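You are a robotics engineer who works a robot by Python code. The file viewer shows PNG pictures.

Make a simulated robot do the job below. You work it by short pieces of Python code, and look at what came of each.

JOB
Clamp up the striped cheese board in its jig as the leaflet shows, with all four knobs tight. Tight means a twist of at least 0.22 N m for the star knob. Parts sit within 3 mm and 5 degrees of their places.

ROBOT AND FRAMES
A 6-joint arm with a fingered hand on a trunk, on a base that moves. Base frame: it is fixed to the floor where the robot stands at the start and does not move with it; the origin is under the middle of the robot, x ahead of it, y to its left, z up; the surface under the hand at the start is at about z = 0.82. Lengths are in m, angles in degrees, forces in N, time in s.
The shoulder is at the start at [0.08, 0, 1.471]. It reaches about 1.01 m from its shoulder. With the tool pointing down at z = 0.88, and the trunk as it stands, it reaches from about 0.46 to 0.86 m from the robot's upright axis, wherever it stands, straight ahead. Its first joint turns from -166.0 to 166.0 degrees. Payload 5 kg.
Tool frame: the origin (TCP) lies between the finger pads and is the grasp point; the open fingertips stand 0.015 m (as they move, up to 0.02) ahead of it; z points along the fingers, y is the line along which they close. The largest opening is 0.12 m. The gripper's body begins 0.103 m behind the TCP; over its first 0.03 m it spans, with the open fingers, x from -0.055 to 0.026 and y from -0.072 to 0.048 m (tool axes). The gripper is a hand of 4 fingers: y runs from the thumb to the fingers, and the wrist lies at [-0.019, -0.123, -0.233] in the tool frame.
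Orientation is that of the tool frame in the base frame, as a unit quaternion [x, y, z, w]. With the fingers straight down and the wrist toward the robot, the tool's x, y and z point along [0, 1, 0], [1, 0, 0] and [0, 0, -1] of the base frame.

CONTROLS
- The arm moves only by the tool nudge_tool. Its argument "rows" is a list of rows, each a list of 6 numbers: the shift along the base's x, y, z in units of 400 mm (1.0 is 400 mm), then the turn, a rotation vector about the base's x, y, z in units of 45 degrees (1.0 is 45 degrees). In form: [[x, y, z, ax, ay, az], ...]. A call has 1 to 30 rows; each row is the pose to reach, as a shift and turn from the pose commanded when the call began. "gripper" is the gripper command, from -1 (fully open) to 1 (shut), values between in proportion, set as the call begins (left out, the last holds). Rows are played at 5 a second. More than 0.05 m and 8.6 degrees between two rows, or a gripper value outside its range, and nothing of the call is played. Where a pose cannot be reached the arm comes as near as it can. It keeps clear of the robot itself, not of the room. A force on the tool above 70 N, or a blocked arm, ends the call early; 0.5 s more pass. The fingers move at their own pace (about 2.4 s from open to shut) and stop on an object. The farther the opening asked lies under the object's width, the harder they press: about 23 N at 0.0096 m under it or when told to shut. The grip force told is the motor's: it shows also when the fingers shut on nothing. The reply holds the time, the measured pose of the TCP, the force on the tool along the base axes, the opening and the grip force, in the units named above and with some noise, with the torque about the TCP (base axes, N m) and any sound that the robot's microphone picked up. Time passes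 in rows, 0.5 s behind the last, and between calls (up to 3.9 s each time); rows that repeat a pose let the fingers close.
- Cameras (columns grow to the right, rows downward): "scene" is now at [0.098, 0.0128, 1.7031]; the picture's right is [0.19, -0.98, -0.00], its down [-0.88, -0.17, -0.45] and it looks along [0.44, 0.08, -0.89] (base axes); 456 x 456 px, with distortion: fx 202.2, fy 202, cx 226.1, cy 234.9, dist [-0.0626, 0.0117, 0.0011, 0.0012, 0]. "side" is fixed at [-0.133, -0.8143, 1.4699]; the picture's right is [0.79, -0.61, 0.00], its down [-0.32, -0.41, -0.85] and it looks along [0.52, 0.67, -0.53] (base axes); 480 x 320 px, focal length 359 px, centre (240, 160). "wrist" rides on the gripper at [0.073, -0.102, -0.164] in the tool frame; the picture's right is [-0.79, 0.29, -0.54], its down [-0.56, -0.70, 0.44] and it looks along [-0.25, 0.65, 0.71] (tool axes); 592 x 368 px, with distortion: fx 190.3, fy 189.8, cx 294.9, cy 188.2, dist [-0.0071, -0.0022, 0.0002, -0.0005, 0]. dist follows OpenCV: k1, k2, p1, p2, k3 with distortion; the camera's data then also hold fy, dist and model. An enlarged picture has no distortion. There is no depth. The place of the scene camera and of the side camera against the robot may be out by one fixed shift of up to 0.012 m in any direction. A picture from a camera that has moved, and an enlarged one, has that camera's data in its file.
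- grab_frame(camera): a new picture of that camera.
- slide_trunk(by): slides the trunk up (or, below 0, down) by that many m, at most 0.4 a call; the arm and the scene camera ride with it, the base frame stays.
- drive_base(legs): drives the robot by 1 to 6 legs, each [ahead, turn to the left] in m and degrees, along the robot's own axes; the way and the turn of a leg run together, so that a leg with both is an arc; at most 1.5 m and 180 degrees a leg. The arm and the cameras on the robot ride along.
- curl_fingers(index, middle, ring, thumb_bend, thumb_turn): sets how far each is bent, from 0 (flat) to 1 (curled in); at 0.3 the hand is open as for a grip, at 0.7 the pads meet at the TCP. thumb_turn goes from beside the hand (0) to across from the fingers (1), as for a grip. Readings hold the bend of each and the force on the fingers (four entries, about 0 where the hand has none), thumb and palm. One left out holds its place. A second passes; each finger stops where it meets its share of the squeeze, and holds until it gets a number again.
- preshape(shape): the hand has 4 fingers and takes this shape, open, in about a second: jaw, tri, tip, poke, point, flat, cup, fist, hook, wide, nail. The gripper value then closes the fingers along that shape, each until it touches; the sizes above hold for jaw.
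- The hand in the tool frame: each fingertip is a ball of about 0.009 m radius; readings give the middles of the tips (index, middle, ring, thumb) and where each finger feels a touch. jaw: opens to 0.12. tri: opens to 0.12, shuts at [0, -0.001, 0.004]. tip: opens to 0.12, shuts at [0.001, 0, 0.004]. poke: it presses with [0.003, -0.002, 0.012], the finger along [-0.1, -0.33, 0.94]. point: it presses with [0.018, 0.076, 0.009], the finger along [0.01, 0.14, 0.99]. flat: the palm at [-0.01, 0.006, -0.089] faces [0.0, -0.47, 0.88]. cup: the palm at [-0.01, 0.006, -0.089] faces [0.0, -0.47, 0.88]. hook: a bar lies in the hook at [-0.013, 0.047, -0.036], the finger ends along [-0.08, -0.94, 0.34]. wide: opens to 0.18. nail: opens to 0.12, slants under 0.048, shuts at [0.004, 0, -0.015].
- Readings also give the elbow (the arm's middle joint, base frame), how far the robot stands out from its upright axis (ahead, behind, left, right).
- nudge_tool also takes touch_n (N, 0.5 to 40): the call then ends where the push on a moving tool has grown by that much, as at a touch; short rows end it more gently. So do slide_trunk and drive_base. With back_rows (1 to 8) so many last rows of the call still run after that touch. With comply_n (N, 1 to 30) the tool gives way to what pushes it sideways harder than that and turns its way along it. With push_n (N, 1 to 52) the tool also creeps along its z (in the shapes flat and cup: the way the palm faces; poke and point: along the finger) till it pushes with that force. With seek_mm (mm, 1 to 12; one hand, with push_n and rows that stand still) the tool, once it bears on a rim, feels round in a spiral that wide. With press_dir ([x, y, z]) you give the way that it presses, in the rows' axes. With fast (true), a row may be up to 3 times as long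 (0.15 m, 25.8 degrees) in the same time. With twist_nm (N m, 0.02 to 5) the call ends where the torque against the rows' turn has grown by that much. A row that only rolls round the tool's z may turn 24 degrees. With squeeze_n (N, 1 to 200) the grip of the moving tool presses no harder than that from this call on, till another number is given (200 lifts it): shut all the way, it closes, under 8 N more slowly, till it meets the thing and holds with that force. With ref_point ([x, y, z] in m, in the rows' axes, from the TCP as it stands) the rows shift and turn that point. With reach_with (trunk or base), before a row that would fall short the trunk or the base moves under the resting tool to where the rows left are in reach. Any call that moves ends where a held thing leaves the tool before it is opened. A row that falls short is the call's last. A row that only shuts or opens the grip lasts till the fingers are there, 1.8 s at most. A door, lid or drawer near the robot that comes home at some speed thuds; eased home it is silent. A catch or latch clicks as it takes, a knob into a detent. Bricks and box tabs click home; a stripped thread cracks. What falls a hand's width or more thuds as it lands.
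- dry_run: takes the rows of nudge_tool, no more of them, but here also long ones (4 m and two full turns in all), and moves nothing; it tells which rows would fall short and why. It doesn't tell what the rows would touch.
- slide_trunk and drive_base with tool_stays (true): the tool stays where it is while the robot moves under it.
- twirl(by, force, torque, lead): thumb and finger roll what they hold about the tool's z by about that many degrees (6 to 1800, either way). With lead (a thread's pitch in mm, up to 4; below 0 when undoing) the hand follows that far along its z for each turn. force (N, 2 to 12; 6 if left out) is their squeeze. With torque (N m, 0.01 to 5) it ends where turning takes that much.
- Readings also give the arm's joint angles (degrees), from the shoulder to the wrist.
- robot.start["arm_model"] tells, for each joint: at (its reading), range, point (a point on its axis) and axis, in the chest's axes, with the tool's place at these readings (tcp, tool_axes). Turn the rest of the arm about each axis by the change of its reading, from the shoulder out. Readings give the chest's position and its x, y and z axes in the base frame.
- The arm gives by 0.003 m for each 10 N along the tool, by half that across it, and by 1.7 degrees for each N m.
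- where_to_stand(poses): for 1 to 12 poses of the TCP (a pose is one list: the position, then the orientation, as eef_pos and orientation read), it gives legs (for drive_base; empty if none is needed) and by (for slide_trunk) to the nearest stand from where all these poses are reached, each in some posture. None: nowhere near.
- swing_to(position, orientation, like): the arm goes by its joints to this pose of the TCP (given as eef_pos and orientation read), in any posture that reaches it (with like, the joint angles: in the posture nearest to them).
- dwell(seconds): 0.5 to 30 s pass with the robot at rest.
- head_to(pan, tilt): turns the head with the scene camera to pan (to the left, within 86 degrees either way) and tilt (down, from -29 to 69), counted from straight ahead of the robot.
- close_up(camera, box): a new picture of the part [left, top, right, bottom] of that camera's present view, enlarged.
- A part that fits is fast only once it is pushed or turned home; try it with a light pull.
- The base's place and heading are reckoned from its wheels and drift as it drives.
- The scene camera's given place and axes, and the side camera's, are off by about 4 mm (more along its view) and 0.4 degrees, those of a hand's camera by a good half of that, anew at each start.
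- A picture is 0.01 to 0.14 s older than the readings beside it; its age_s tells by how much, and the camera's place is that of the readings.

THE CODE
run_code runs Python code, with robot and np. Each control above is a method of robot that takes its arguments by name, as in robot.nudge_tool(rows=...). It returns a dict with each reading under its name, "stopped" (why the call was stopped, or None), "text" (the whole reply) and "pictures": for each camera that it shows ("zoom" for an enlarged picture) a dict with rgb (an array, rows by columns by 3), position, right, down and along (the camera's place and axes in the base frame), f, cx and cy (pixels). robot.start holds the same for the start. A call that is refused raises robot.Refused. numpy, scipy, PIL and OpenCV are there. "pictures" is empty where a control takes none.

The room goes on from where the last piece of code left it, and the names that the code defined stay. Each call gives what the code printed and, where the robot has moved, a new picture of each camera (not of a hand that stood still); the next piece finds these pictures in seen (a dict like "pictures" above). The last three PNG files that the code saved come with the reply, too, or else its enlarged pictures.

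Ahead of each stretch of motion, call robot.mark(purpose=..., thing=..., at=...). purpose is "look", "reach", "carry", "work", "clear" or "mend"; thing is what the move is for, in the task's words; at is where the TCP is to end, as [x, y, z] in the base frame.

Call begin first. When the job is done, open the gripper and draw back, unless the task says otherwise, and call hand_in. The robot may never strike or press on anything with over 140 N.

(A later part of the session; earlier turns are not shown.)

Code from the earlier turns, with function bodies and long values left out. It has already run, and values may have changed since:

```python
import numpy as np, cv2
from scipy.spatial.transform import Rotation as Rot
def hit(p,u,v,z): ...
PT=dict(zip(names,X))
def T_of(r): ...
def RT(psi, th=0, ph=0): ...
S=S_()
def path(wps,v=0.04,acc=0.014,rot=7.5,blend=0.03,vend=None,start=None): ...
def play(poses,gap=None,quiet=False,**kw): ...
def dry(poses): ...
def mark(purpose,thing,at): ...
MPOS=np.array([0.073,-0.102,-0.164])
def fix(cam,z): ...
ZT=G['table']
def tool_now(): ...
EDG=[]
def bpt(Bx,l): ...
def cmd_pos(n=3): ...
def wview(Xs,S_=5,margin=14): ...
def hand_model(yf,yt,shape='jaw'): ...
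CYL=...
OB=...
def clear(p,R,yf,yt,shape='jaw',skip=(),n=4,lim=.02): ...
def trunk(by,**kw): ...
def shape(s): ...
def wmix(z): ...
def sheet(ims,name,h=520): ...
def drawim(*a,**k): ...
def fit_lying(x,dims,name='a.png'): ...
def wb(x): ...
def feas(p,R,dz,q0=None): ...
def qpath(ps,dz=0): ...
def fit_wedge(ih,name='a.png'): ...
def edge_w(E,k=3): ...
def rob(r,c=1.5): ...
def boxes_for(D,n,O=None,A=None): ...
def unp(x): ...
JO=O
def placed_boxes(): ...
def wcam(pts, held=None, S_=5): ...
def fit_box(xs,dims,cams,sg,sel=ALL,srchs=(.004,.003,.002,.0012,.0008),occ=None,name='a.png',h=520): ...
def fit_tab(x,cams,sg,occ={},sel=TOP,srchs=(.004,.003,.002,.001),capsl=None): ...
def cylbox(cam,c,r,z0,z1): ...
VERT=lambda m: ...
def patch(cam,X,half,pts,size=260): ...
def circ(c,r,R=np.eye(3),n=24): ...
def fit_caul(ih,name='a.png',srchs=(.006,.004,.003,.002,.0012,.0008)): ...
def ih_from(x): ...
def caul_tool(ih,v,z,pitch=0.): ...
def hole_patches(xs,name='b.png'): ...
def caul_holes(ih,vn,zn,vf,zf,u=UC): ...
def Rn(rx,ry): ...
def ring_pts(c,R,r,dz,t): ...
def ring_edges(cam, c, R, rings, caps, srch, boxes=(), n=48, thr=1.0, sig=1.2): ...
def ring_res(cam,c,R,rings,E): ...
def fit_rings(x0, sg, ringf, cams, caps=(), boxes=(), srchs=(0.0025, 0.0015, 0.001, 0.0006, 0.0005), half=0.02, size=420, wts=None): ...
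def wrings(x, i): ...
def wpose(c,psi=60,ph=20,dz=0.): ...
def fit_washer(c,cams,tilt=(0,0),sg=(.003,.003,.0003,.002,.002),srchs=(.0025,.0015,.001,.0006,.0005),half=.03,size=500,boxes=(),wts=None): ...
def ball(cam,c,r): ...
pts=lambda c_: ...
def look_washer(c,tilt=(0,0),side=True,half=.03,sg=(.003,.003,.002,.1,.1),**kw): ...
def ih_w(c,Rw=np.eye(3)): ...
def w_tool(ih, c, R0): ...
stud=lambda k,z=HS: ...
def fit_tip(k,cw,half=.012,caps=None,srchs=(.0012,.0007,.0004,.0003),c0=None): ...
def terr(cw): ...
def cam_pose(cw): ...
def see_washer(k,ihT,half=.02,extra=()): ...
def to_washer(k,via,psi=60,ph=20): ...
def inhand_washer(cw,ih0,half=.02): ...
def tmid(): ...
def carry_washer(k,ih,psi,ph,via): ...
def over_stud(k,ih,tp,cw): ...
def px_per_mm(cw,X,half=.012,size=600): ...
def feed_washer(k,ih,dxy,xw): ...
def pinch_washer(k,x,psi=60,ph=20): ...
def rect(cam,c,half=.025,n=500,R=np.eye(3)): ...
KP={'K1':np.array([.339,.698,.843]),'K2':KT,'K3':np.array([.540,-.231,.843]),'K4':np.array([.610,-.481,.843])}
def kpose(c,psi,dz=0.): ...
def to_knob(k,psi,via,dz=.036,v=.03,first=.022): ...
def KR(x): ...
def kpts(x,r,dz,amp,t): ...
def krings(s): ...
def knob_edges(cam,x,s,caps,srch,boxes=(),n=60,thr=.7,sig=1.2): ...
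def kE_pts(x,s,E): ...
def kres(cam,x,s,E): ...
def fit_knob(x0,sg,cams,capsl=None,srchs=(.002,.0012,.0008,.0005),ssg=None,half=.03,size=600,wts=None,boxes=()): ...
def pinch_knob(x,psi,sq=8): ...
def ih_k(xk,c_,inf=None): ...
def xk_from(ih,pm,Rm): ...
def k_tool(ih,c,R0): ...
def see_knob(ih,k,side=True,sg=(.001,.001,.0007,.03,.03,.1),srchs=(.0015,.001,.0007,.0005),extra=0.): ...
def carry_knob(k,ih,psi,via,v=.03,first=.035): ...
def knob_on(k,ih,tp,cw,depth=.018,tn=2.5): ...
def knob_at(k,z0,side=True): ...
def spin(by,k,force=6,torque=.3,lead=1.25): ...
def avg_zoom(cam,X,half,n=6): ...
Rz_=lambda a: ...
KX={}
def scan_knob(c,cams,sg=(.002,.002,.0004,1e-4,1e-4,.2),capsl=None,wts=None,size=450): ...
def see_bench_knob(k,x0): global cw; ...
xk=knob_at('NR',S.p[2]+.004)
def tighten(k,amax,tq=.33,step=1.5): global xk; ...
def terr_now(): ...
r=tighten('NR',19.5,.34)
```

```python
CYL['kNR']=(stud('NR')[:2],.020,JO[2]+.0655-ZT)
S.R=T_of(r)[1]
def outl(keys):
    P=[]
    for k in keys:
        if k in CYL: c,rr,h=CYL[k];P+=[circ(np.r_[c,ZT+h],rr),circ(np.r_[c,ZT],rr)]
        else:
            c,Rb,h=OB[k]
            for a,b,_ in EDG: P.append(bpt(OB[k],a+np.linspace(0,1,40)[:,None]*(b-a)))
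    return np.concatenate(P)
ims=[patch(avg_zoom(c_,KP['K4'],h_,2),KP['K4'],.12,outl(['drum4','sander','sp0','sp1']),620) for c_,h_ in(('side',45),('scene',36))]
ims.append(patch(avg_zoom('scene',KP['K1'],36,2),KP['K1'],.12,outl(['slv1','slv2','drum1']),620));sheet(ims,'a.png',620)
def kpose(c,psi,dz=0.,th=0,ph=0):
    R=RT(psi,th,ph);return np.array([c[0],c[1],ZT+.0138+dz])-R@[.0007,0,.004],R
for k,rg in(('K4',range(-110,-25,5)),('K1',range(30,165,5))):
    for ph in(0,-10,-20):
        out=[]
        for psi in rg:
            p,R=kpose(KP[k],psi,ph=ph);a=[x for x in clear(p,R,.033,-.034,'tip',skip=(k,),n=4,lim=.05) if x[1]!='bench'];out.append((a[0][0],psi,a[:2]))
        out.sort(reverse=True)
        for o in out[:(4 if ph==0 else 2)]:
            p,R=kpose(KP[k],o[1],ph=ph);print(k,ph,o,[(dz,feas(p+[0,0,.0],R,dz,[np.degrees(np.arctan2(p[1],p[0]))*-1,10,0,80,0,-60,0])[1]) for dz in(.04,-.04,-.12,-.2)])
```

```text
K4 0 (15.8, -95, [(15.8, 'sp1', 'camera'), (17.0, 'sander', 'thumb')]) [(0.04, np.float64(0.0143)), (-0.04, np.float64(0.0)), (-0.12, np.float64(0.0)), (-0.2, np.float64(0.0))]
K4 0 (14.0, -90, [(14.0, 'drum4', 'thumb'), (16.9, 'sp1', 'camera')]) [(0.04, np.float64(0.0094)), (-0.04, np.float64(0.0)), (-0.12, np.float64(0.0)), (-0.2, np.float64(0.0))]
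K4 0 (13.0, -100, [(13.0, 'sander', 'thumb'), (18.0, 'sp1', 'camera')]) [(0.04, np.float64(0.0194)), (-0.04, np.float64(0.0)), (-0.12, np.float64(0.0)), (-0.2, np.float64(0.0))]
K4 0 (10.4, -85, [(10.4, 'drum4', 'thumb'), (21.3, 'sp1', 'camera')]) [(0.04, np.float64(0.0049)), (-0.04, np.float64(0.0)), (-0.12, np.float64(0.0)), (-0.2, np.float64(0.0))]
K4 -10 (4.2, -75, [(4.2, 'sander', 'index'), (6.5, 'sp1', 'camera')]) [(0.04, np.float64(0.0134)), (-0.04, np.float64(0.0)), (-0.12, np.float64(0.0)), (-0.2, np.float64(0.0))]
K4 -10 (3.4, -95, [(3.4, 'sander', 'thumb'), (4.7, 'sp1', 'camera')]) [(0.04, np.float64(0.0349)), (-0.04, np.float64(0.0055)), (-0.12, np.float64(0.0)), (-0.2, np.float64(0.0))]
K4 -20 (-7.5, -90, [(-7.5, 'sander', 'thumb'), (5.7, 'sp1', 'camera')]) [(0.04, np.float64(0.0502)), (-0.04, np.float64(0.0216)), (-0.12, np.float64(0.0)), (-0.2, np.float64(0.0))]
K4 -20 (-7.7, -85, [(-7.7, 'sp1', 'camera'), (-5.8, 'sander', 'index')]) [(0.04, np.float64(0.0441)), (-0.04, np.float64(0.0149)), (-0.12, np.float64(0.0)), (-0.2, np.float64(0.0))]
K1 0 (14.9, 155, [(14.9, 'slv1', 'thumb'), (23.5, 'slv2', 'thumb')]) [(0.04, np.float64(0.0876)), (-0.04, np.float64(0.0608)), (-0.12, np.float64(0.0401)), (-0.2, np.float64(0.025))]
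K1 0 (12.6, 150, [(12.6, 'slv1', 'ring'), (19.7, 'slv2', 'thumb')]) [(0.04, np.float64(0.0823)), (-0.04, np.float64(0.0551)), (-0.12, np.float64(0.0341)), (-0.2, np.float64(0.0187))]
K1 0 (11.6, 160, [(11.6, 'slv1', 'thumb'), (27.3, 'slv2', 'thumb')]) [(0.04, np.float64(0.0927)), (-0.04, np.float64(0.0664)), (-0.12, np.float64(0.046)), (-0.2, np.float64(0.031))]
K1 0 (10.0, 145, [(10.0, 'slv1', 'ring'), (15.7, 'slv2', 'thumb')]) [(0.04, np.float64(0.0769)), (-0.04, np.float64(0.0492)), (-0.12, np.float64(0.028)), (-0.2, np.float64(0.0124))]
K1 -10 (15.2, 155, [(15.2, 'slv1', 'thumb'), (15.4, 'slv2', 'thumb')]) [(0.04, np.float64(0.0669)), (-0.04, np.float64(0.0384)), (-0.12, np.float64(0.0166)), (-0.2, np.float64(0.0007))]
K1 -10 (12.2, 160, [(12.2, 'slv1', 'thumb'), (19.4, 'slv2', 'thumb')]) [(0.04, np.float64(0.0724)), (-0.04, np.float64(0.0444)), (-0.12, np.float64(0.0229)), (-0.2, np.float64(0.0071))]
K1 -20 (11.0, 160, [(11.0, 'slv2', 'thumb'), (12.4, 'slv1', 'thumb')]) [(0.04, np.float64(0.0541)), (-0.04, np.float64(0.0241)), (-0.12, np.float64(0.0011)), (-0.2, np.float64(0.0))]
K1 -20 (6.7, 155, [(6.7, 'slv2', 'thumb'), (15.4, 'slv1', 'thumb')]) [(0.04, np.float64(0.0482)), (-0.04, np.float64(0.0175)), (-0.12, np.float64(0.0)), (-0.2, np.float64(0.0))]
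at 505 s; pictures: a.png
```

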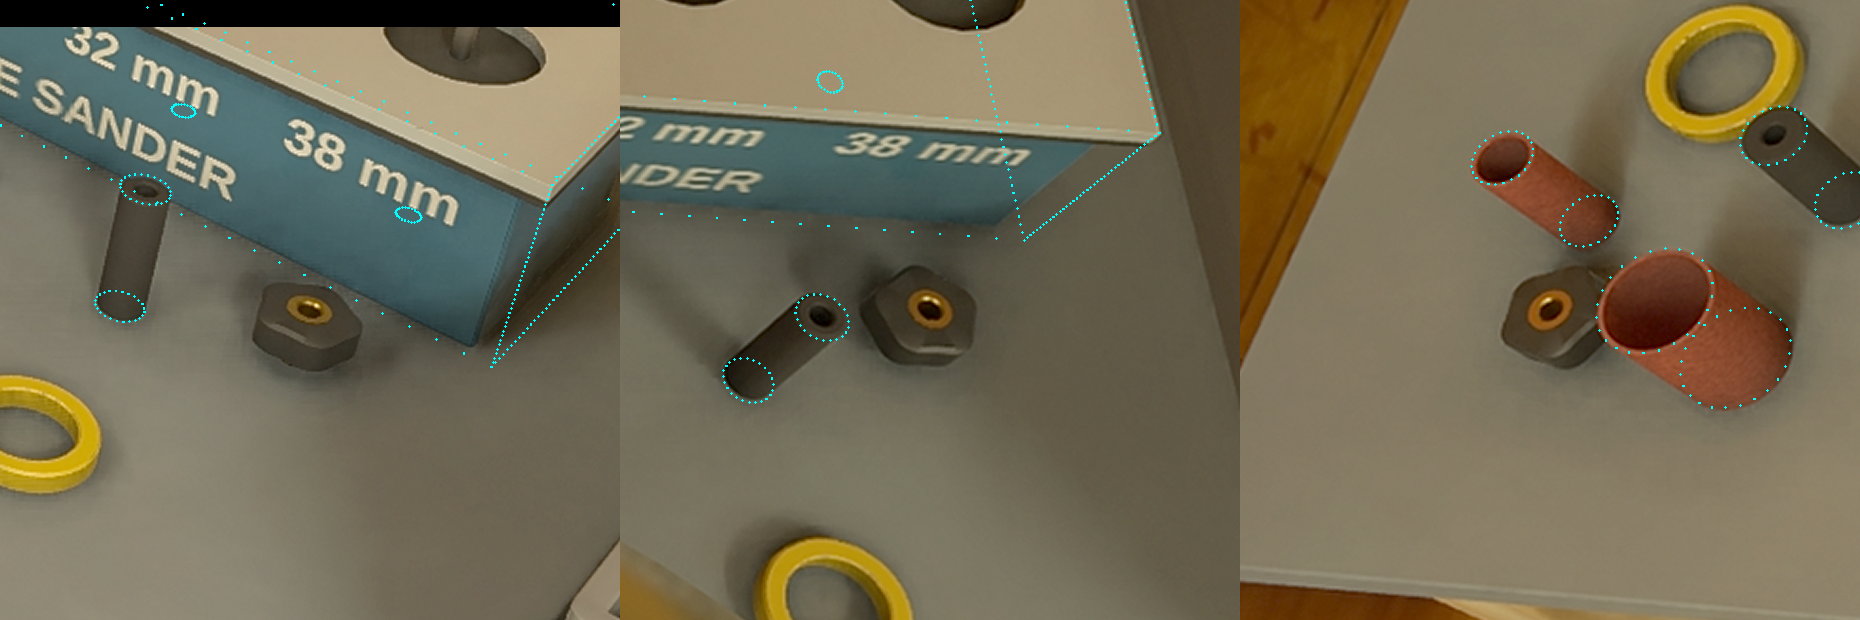

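```python
for psi in range(-60,-34,4):
    p,R=kpose(KP['K4'],psi);print(psi,[x for x in clear(p,R,.032,-.033,'tip',skip=('K4',),n=4,lim=.05) if x[1]!='bench'],feas(p,R,.04,[40,10,0,80,0,-60,0]),feas(p+[0,0,.1],R,.04,[40,10,0,80,0,-60,0])[0])
out=[]
for th in(0,3,6,9):
    for ph in(0,-8,-15,-22,-30,10):
        for psi in list(range(36,84,4))+list(range(124,164,4)):
            R=RT(psi,th,ph);nail=min((R@[sx*.007,-.034,.0156])[2] for sx in(-1,1));c=KP['K1']
            p=np.array([c[0],c[1],0])-R@[.0007,0,.004];p[2]=ZT+.0015-nail
            hi=(p+R@[0,.024,.005])[2]-ZT;ht=(p+R@[0,-.027,.003])[2]-ZT
            p[2]+=max(0,.0165-max(hi,ht));hi=(p+R@[0,.024,.005])[2]-ZT;ht=(p+R@[0,-.027,.003])[2]-ZT
            if max(hi,ht)>.0185: continue
            a=[x for x in clear(p,R,.032,-.033,'tip',skip=('K1',),n=4,lim=.05) if x[1]!='bench'];out.append((a[0][0],psi,th,ph,a[:2],round(hi*1e3,1),round(ht*1e3,1),p,R))
out.sort(key=lambda o:-o[0])
for sel in(lambda o:o[1]<90,lambda o:o[1]>90 and o[1]<146):
  for o in [o for o in out if sel(o)][:9]: print(o[:7],[(dz,float(feas(o[7],o[8],dz,[-65,10,0,80,0,-60,0])[1])) for dz in(.04,-.04,-.12,-.2)])
```

```text
-60 [(-0.4, 'drum4', 'thumb'), (10.4, 'sander', 'index')] (array([ 40.,  39.,   0.,  33., -19., -38.,  31.]), np.float64(0.0)) [ 40.  33.   0.  61. -14. -59.  23.]
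-56 [(-0.3, 'drum4', 'thumb'), (8.6, 'sander', 'index')] (array([ 41.,  38.,   0.,  34., -15., -37.,  24.]), np.float64(0.0)) [ 41.  32.   0.  61. -10. -58.  17.]
-52 [(0.5, 'drum4', 'thumb'), (6.8, 'sander', 'index')] (array([ 42.,  38.,   0.,  34., -10., -36.,  16.]), np.float64(0.0)) [ 42.  32.   0.  61.  -7. -57.  12.]
-48 [(1.8, 'drum4', 'thumb'), (5.2, 'sander', 'index')] (array([ 43.,  38.,   0.,  34.,  -5., -35.,   8.]), np.float64(0.0)) [ 43.  32.   0.  61.  -4. -57.   6.]
-44 [(3.3, 'sander', 'index'), (3.6, 'drum4', 'thumb')] (array([ 44.,  38.,   0.,  33.,  -0., -35.,   0.]), np.float64(0.0)) [ 44.  33.   0.  61.  -0. -57.   0.]
-40 [(1.6, 'sander', 'index'), (5.8, 'drum4', 'thumb')] (array([ 45.,  39.,   0.,  32.,   5., -34.,  -8.]), np.float64(0.0)) [ 45.  33.   0.  60.   3. -57.  -6.]
-36 [(0.1, 'sander', 'index'), (8.3, 'drum4', 'thumb')] (array([ 45.,  40.,   0.,  30.,  10., -34., -16.]), np.float64(0.0)) [ 45.  33.   0.  60.   7. -57. -11.]
(9.4, 60, 3, -30, [(9.4, 'slv2', 'thumb'), (9.5, 'slv1', 'index')], np.float64(17.2), np.float64(16.3)) [(0.04, 0.0321), (-0.04, 0.0), (-0.12, 0.0), (-0.2, 0.0)]
(8.9, 60, 0, -30, [(8.9, 'slv1', 'ring'), (9.4, 'slv2', 'thumb')], np.float64(14.8), np.float64(16.5)) [(0.04, 0.0357), (-0.04, 0.0028), (-0.12, 0.0), (-0.2, 0.0)]
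(7.6, 64, 0, -30, [(7.6, 'slv2', 'thumb'), (10.4, 'slv1', 'ring')], np.float64(14.8), np.float64(16.5)) [(0.04, 0.0305), (-0.04, 0.0), (-0.12, 0.0), (-0.2, 0.0)]
(7.6, 60, 3, -22, [(7.6, 'slv1', 'ring'), (9.3, 'slv2', 'thumb')], np.float64(17.0), np.float64(16.2)) [(0.04, 0.021), (-0.04, 0.0), (-0.12, 0.0), (-0.2, 0.0)]
(7.6, 64, 3, -30, [(7.6, 'slv2', 'thumb'), (11.7, 'slv1', 'index')], np.float64(17.2), np.float64(16.3)) [(0.04, 0.0267), (-0.04, 0.0), (-0.12, 0.0), (-0.2, 0.0)]
(7.4, 56, 0, -30, [(7.4, 'slv1', 'index'), (11.4, 'slv2', 'thumb')], np.float64(14.8), np.float64(16.5)) [(0.04, 0.041), (-0.04, 0.0087), (-0.12, 0.0), (-0.2, 0.0)]
(7.4, 56, 3, -22, [(7.4, 'slv1', 'ring'), (11.2, 'slv2', 'thumb')], np.float64(17.0), np.float64(16.2)) [(0.04, 0.0256), (-0.04, 0.0), (-0.12, 0.0), (-0.2, 0.0)]
(7.4, 64, 3, -22, [(7.4, 'slv2', 'thumb'), (8.0, 'slv1', 'ring')], np.float64(17.0), np.float64(16.2)) [(0.04, 0.0166), (-0.04, 0.0), (-0.12, 0.0), (-0.2, 0.0)]
(7.4, 56, 3, -30, [(7.4, 'slv1', 'index'), (11.4, 'slv2', 'thumb')], np.float64(17.2), np.float64(16.3)) [(0.04, 0.0376), (-0.04, 0.0046), (-0.12, 0.0), (-0.2, 0.0)]
(10.4, 144, 0, 0, [(10.4, 'slv1', 'ring'), (15.1, 'slv2', 'thumb')], np.float64(14.5), np.float64(16.5)) [(0.04, 0.0752), (-0.04, 0.0476), (-0.12, 0.0264), (-0.2, 0.0109)]
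(8.7, 144, 3, -8, [(8.7, 'slv2', 'thumb'), (12.8, 'slv1', 'ring')], np.float64(16.5), np.float64(15.8)) [(0.04, 0.0594), (-0.04, 0.0302), (-0.12, 0.0078), (-0.2, 0.0)]
(8.6, 144, 0, -8, [(8.6, 'slv2', 'thumb'), (14.6, 'slv1', 'ring')], np.float64(14.5), np.float64(16.5)) [(0.04, 0.0582), (-0.04, 0.0292), (-0.12, 0.0071), (-0.2, 0.0)]
(8.6, 144, 3, 0, [(8.6, 'slv1', 'ring'), (15.3, 'slv2', 'thumb')], np.float64(16.5), np.float64(15.8)) [(0.04, 0.0763), (-0.04, 0.0485), (-0.12, 0.027), (-0.2, 0.0111)]
(8.3, 140, 0, 0, [(8.3, 'slv1', 'ring'), (11.9, 'slv2', 'thumb')], np.float64(14.5), np.float64(16.5)) [(0.04, 0.0708), (-0.04, 0.0428), (-0.12, 0.0214), (-0.2, 0.0057)]
(6.6, 144, 6, 0, [(6.6, 'slv1', 'ring'), (15.6, 'slv2', 'thumb')], np.float64(18.1), np.float64(14.8)) [(0.04, 0.0779), (-0.04, 0.0498), (-0.12, 0.028), (-0.2, 0.0117)]
(6.5, 140, 3, 0, [(6.5, 'slv1', 'ring'), (12.0, 'slv2', 'thumb')], np.float64(16.5), np.float64(15.8)) [(0.04, 0.0715), (-0.04, 0.0433), (-0.12, 0.0215), (-0.2, 0.0055)]
(6.2, 144, 0, 10, [(6.2, 'slv1', 'ring'), (21.0, 'slv2', 'thumb')], np.float64(14.5), np.float64(16.5)) [(0.04, 0.0974), (-0.04, 0.0711), (-0.12, 0.0507), (-0.2, 0.0357)]
(6.1, 136, 0, 0, [(6.1, 'slv1', 'ring'), (8.8, 'slv2', 'thumb')], np.float64(14.5), np.float64(16.5)) [(0.04, 0.0664), (-0.04, 0.038), (-0.12, 0.0163), (-0.2, 0.0006)]
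at 505 s; pictures: none, as the robot has not moved
```

```python
cp=S.p+S.R@MPOS;print(cp,MPOS)
P_,Rr_,N_=hand_model(.025,-.027,'tip');X_=S.p+P_@S.R.T
ims=[patch(avg_zoom('side',cp,50,2),cp,.13,np.r_[ball(fix('side',seen['side']),cp,.02),[cp]],800),patch(avg_zoom('scene',cp,50,2),cp,.13,np.r_[ball(fix('scene',seen['scene']),cp,.02),[cp]],800)]
sheet(ims,'a.png',800)
sp=np.r_[CYL['sp1'][0],.95]
sheet([patch(avg_zoom('side',sp,70,2),sp,.17,outl(['sp0','sp1','sp2']),800),patch(avg_zoom('scene',sp,45,2),sp,.17,outl(['sp0','sp1','sp2']),800)],'b.png',800)
```

```text
[0.2427 0.1218 1.0665] [ 0.073 -0.102 -0.164]
at 505 s; pictures: a.png, b.png
```

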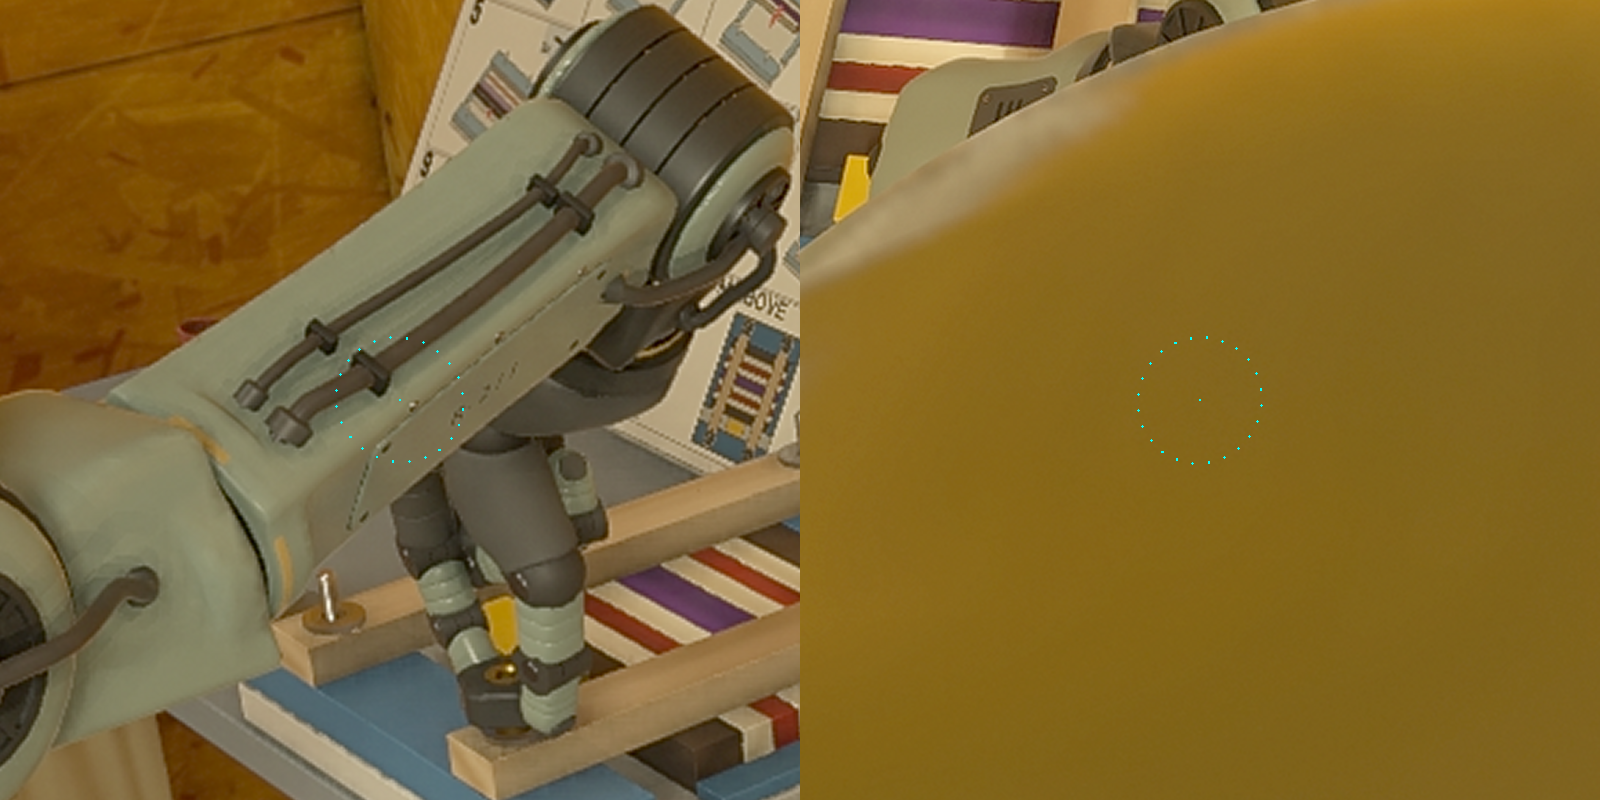

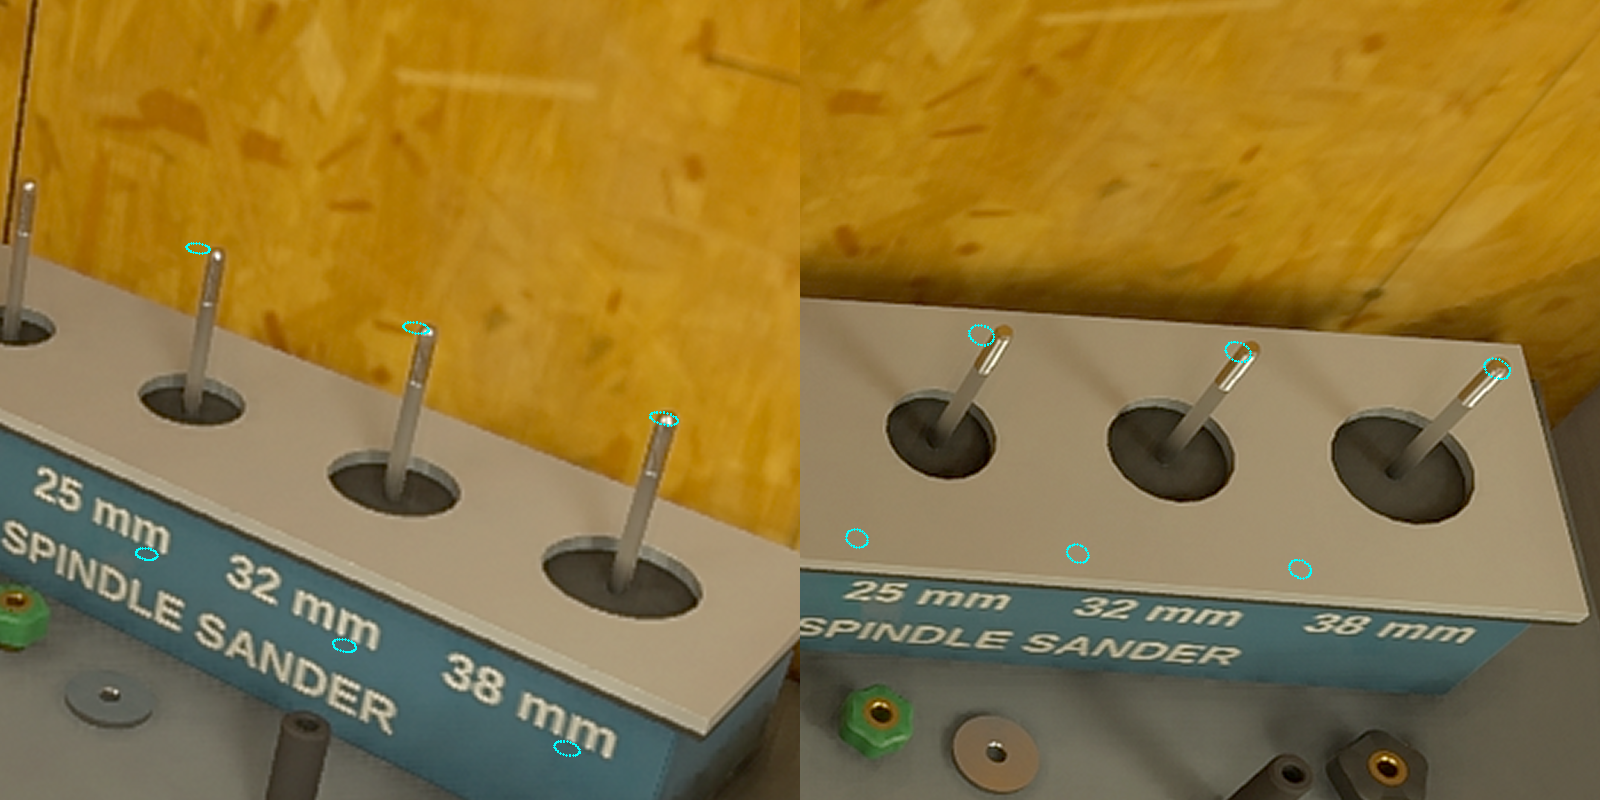

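```python
CYL['sp1']=(np.array([.716,-.362]),.005,CYL['sp1'][2])
psi4=-88
p,R=kpose(KP['K4'],psi4,dz=.036+.08)
wps=[(S.p+[.003,0,.032],RT(95)),([.41,.15,.945],RT(85)),([.56,-.2,.955],RT(-22)),(p,R)]
ps=[(S.p,S.R)]+path(wps,v=.042,acc=.009,rot=8,blend=.03,vend=.008)
t=dry(ps);print(t,len(ps),qpath(ps)[:,1].min())
print('min clear',min([(clear(p_,R_,.035,-.036,'tip',n=1,lim=.06) or [(99,)])[0] for p_,R_ in ps[5:]]))
print(feas(*kpose(KP['K4'],psi4),-.04,[40,10,0,80,0,-60,0]))
assert 'every row' in t
mark('reach','star knob',p)
r=play(ps,gap=.051)
cp=S.p+S.R@MPOS;tool_now()
sheet([patch(avg_zoom('side',cp,70,2),cp-[0,0,.06],.17,np.r_[ball(fix('side',r['pictures']['side']),cp,.02),[cp]],800),patch(avg_zoom('scene',cp,70,2),cp-[0,0,.06],.17,np.r_[ball(fix('scene',r['pictures']['scene']),cp,.02),[cp]],800)],'a.png',800)
```

```text
would fall short: row 30 (row 30: the arm is stretched; short by 0.005 m and 254.0 degrees; another posture of the arm reaches the last pose; with reach_with the robot looks for a place from which the rows are in reach) 31 -14.399031419886978
min clear (44.7, 'sander', 'index')
(array([ 35.,  39.,   0.,  46., -32., -65.,  61.]), np.float64(0.0))
Traceback (most recent call last):
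  File "code154", line 9, in <module>
    assert 'every row' in t
           ^^^^^^^^^^^^^^^^
AssertionError
at 505 s; pictures: scene, wrist, side
```

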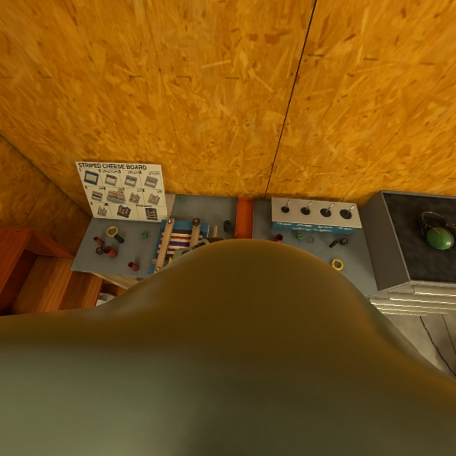

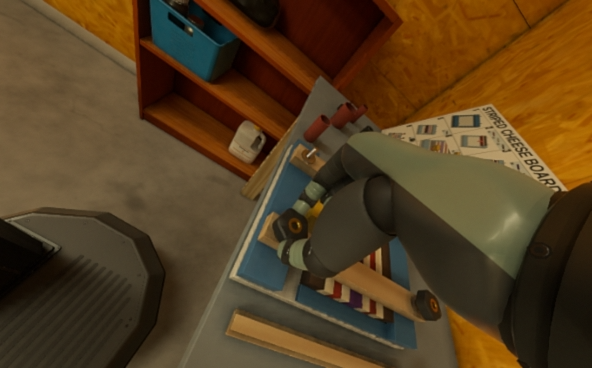

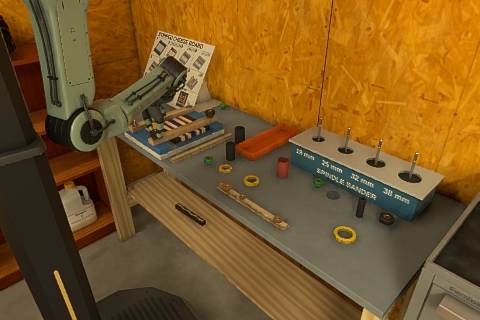

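```python
psi4=-86
p,R=kpose(KP['K4'],psi4,dz=.036+.08)
wps=[(S.p+[.003,0,.032],RT(94)),([.41,.15,.945],RT(85)),([.56,-.2,.955],RT(-22)),(p,R)]
ps=[(S.p,S.R)]+path(wps,v=.043,acc=.010,rot=8.2,blend=.03,vend=.010)
t=dry(ps);print(t,len(ps))
assert 'every row' in t
mark('reach','star knob',p)
r=play(ps,gap=.051)
cp=S.p+S.R@MPOS;tool_now()
sheet([patch(avg_zoom('side',cp,70,2),cp-[0,0,.06],.17,np.r_[ball(fix('side',r['pictures']['side']),cp,.02),[cp]],800),patch(avg_zoom('scene',cp,70,2),cp-[0,0,.06],.17,np.r_[ball(fix('scene',r['pictures']['scene']),cp,.02),[cp]],800)],'a.png',800)
```

```text
every row is in reach 29
time=512.2 eef_pos=[0.6099, -0.4845, 0.955] contact_force=[-0.6, 0.0, -0.3] wrist_torque=[-0.01, 0.03, 0.01] finger_gap=0.0512 grasp_force=0.0 finger forces=[0.1, 0.1, 0.1, 0.0, 0.1, 0.0] 
   extra {"joints allow a turn about the tool's z of": [30.0, -100.0]}
cam-cmd [ 0.2 -2.2  0. ] eef-cmd [-0.1 -2.5 -0.2] rot [ 0.11 -0.18 -0.32]
Traceback (most recent call last):
  File "code155", line 10, in <module>
    sheet([patch(avg_zoom('side',cp,70,2),cp-[0,0,.06],.17,np.r_[ball(fix('side',r['pictures']['side']),cp,.02),[cp]],800),patch(avg_zoom('scene',cp,70,2),cp-[0,0,.06],.17,np.r_[ball(fix('scene',r['pictures']['scene']),cp,.02),[cp]],800)],'a.png',800)
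                                                                                 ~~~~~~~~~~~~~^^^^^^^^
KeyError: 'side'
at 512 s; pictures: scene, wrist, side, 1800_zoom.png, 1802_zoom.png
```

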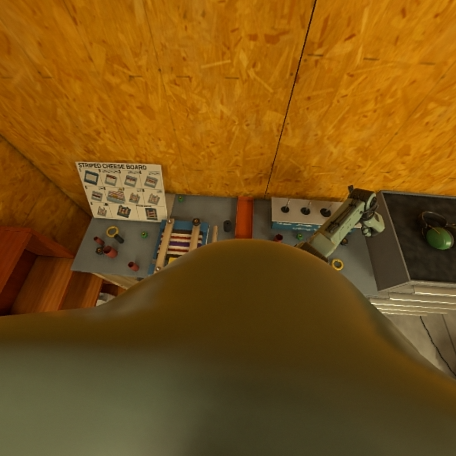

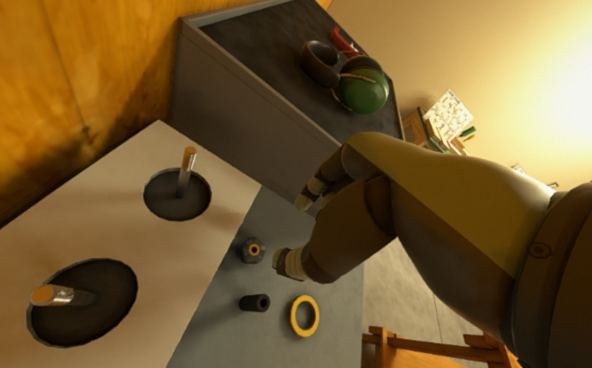

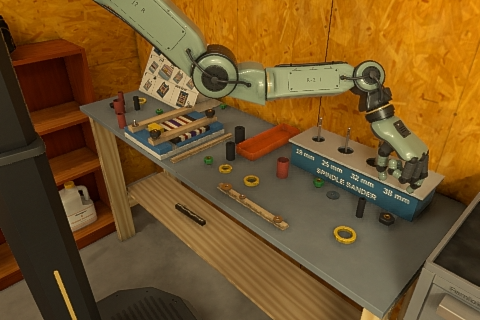

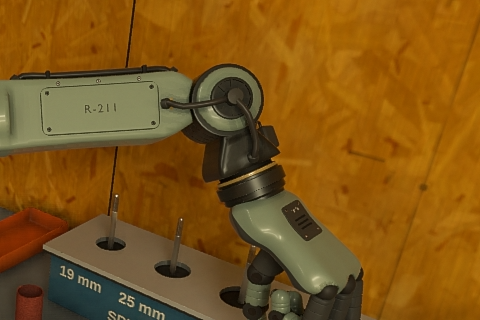

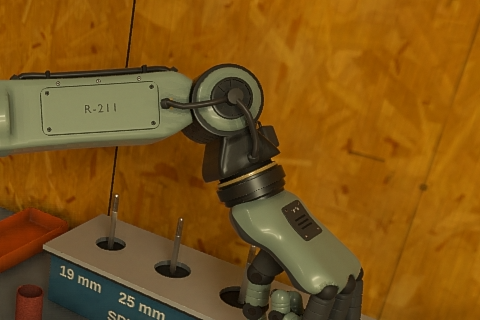

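```python
a_=avg_zoom('side',cp,35,2);b_=avg_zoom('scene',cp,30,2)
cw=wmix(wview(np.r_[circ(KP['K4'],.05),outl(['drum4']),circ(np.r_[CYL['sp1'][0],.985],.02)],3))
sheet([patch(a_,cp,.08,np.r_[ball(a_,cp,.02),[cp]],620),patch(b_,cp,.1,np.r_[ball(b_,cp,.02),[cp]],620),patch(cw,np.r_[.66,-.42,.88],.2,outl(['sp0','sp1','drum4','sander']),620)],'a.png',620)
print(cp,CYL['sp1'])
```

```text
[ 0.6757 -0.3751  1.1192] (array([ 0.716, -0.362]), 0.005, np.float64(0.16331420605936986))
at 512 s; pictures: a.png
```

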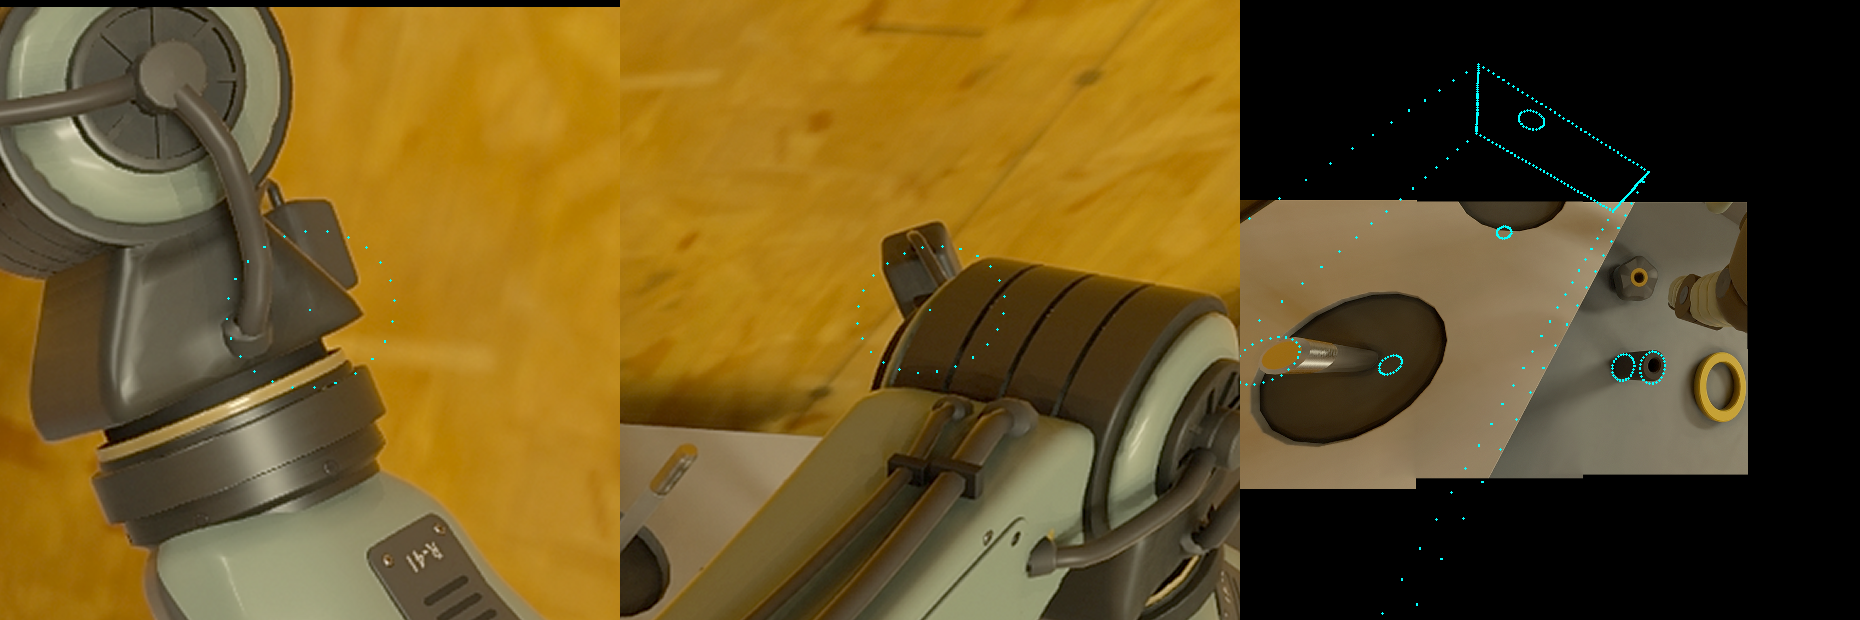

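```python
w=wmix(robot.grab_frame(camera='wrist')['pictures']['wrist'])
a=hit(w,262,184,.9095);b=hit(w,169,366,.9095);print(a,b,PT['SS_fr'],PT['SS_fl'])
c_,Rb,h=OB['sander'];print((np.array([a,b])-c_)@Rb,h)
OB['sander']=(c_,Rb,np.array(h)+[.005,.002,0])
for psi in(-86,-90,-94):
    p,R=kpose(KP['K4'],psi);print(psi,[x for x in clear(p,R,.0345,-.0355,'tip',skip=('K4',),n=5,lim=.05) if x[1]!='bench'])
```

```text
[ 0.6608 -0.5385  0.9095] [ 0.6396 -0.3509  0.9095] [ 0.6617 -0.5333  0.9101] [ 0.6181 -0.106   0.9103]
[[-0.0711 -0.22    0.0436]
 [-0.0732 -0.0313  0.0436]] [0.0695 0.215  0.0445]
-86 [(10.8, 'drum4', 'thumb'), (19.2, 'sander', 'index'), (21.7, 'sp1', 'camera')]
-90 [(13.8, 'drum4', 'thumb'), (16.1, 'sander', 'thumb'), (17.5, 'sp1', 'camera')]
-94 [(12.8, 'sander', 'thumb'), (15.2, 'sp1', 'camera'), (16.9, 'drum4', 'thumb')]
at 512 s; pictures: none, as the robot has not moved
```

```python
mark('reach','star knob',S.p-[0,0,.08])
r=trunk(-.08)
print(r['joint angles'],r['elbow'])
x2=see_bench_knob('K4',KX['K4']);tool_now();
```

```text
time=513.8 eef_pos=[0.6101, -0.4826, 0.8745] contact_force=[0.2, -0.5, -0.3] wrist_torque=[-0.01, -0.01, -0.02] finger_gap=0.0512 grasp_force=0.1 finger forces=[0.0, 0.1, 0.1, 0.0, 0.1, 0.0] 
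trunk [-0.71, 0.13] cmd-exp [-0.2 -0.9 -0.9]
[35.8, 37.3, 0.0, 55.5, -29.5, -69.9, 55.0] [0.3065, -0.1614, 1.1299]
[ 0.6098 -0.4832  0.8432] [-0.8 -1.3  0.3] 8.070174450403695 [(100, 100)] [ 0.2826 -0.3837 -0.0733]
cam-cmd [ 0.5 -1.4 -0.4] eef-cmd [0.4 0.3 0.2] rot [ 0.01 -0.15 -0.18]
at 514 s; pictures: scene, wrist, side, a.png
```

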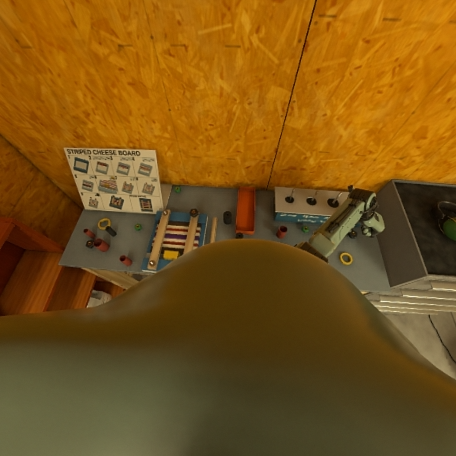

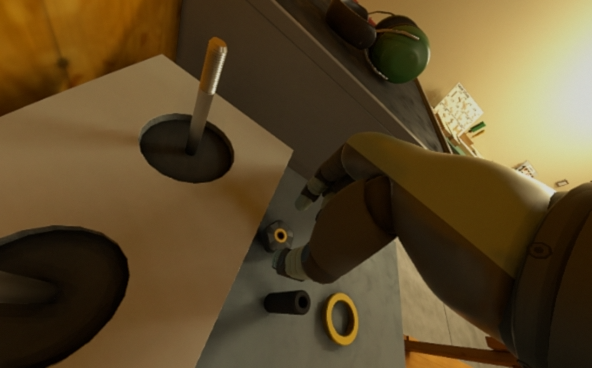

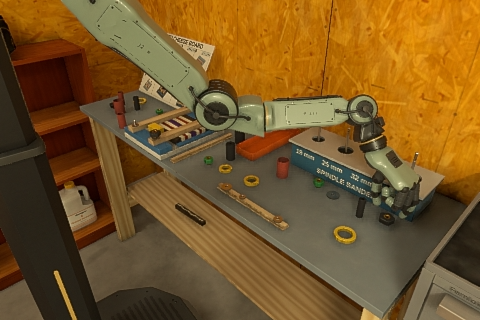

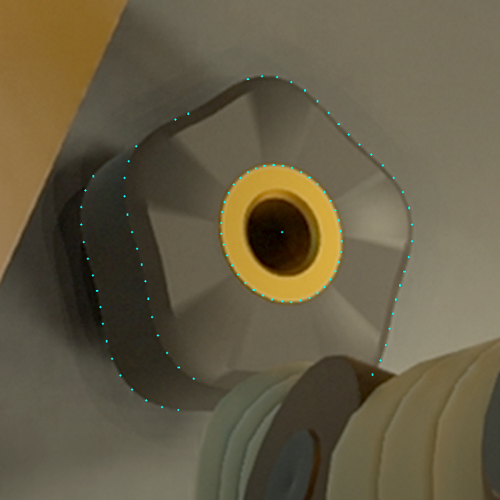

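```python
ihK,xk=pinch_knob(x2,-91)
```

```text
time=515.2 eef_pos=[0.6103, -0.4812, 0.8391] contact_force=[0.2, 0.0, -0.4] wrist_torque=[-0.01, 0.0, 0.0] finger_gap=0.0512 grasp_force=0.0 finger forces=[0.0, 0.0, 0.0, 0.0, 0.0, 0.1] 
   extra {"joints allow a turn about the tool's z of": [10.0, -90.0]}
time=516.5 eef_pos=[0.61, -0.4815, 0.8389] contact_force=[0.2, -0.1, -0.1] wrist_torque=[0.04, -0.03, 0.02] finger_gap=0.0354 grasp_force=7.8 finger forces=[5.5, 0.0, 0.0, 0.0, 5.4, 0.0] 
   extra {'mean force': [-0.3, 0.29, 0.1], 'touch': [[-0.0001, 0.0196, 0.0043], None, None, [-0.0016, -0.018, 0.0032]], "joints allow a turn about the tool's z of": [10.0, -90.0]}
[[0.0012, 0.0266, 0.004], [-0.0112, -0.0041, -0.0589], [-0.0335, -0.0084, -0.0684], [-0.0003, -0.0265, 0.0033]] [[-0.0001, 0.0196, 0.0043], None, None, [-0.0016, -0.018, 0.0032]]
knob [ 0.6095 -0.484   0.8436] tilt,yaw [-0.2 -0.   9.8] [(66, 67)] in hand [-0.3  1.6 -4.7] axis [-0.    -0.004 -1.   ]
at 517 s; pictures: scene, wrist, side, a.png
```

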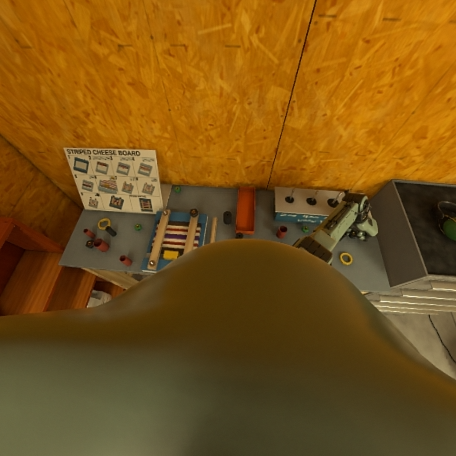

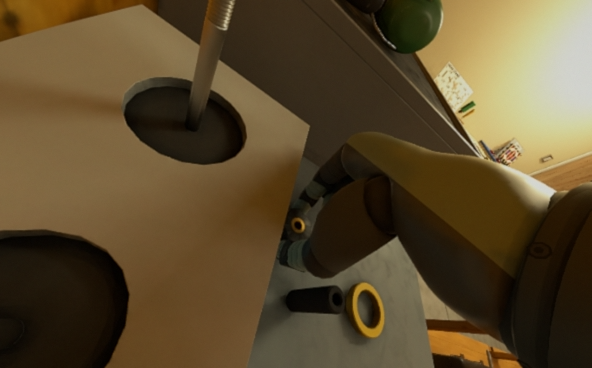

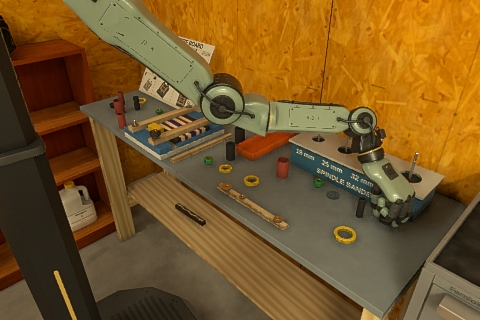

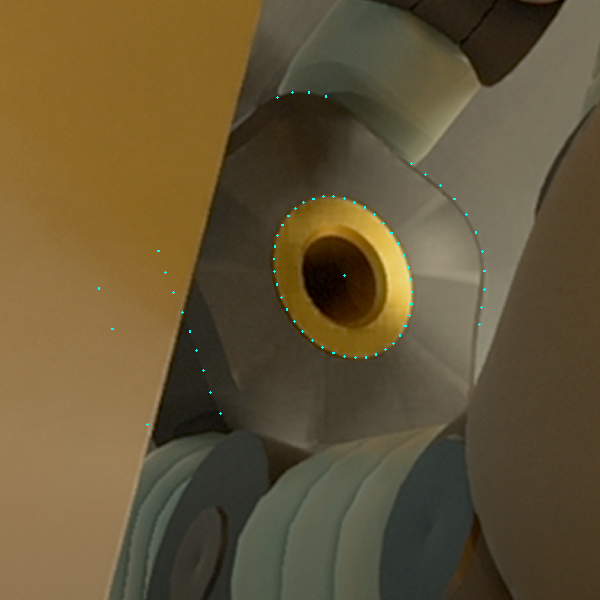

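```python
CYL.pop('K4')
for psi in(-20,-10,0,10,20): print(psi,clear(stud('FL',.061),RT(psi),.033,-.033,'tip',skip=('sFL','caulL','ff'),n=2,lim=.06),feas(stud('FL',.061),RT(psi),-.04,[-35,10,0,80,0,-60,0]))
ihK,tp,cw=carry_knob('FL',ihK,0,[[.597,-.47,.945],[.545,.30,.945]],v=.045,first=.07)
print(S.r['joint angles'])
```

```text
-20 [(44.6, 'rl', 'thumb'), (46.6, 'jigbase', 'index')] (array([-51.,  23.,   0.,  84., -35., -92.,  65.]), np.float64(0.0))
-10 [(42.5, 'leaflet', 'index'), (46.7, 'rl', 'thumb')] (array([-49.,  20.,   0.,  88., -31., -88.,  55.]), np.float64(0.0))
0 [(37.8, 'leaflet', 'index'), (47.1, 'jigbase', 'index')] (array([-47.,  18.,   0.,  91., -27., -83.,  44.]), np.float64(0.0))
10 [(34.0, 'leaflet', 'index'), (47.1, 'jigbase', 'index')] (array([-45.,  16.,   0.,  94., -21., -79.,  34.]), np.float64(0.0))
20 [(31.4, 'leaflet', 'index'), (46.9, 'jigbase', 'index')] (array([-43.,  15.,   0.,  95., -14., -76.,  22.]), np.float64(0.0))
min clear (99,)
time=522.5 eef_pos=[0.5358, 0.3654, 0.9258] contact_force=[0.1, 0.2, -0.7] wrist_torque=[-0.01, 0.01, 0.04] finger_gap=0.0335 grasp_force=7.7 finger forces=[6.1, 0.0, 0.0, 0.1, 6.1, 0.0] 
   extra {'touch': [[0.0013, 0.0194, 0.0052], None, None, [-0.0005, -0.0178, 0.0047]], "joints allow a turn about the tool's z of": [60.0, -190.0]}
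knob [0.537  0.3655 0.9302] tilt,yaw [ 0.7  0.5 99.3] [(76, 77)] in hand [ 0.4  1.2 -4.7] axis [-0.011  0.007 -1.   ]
bottom-tip [ -1.2 -19.5   7.5] err [-0.6 -0.5 -0.4]
tip FL [1.1 0.3 0. ] [(54, 82)]
[-46.2, 16.9, 0.0, 97.8, -26.0, -87.7, 41.5]
at 523 s; pictures: scene, wrist, side, a.png
```

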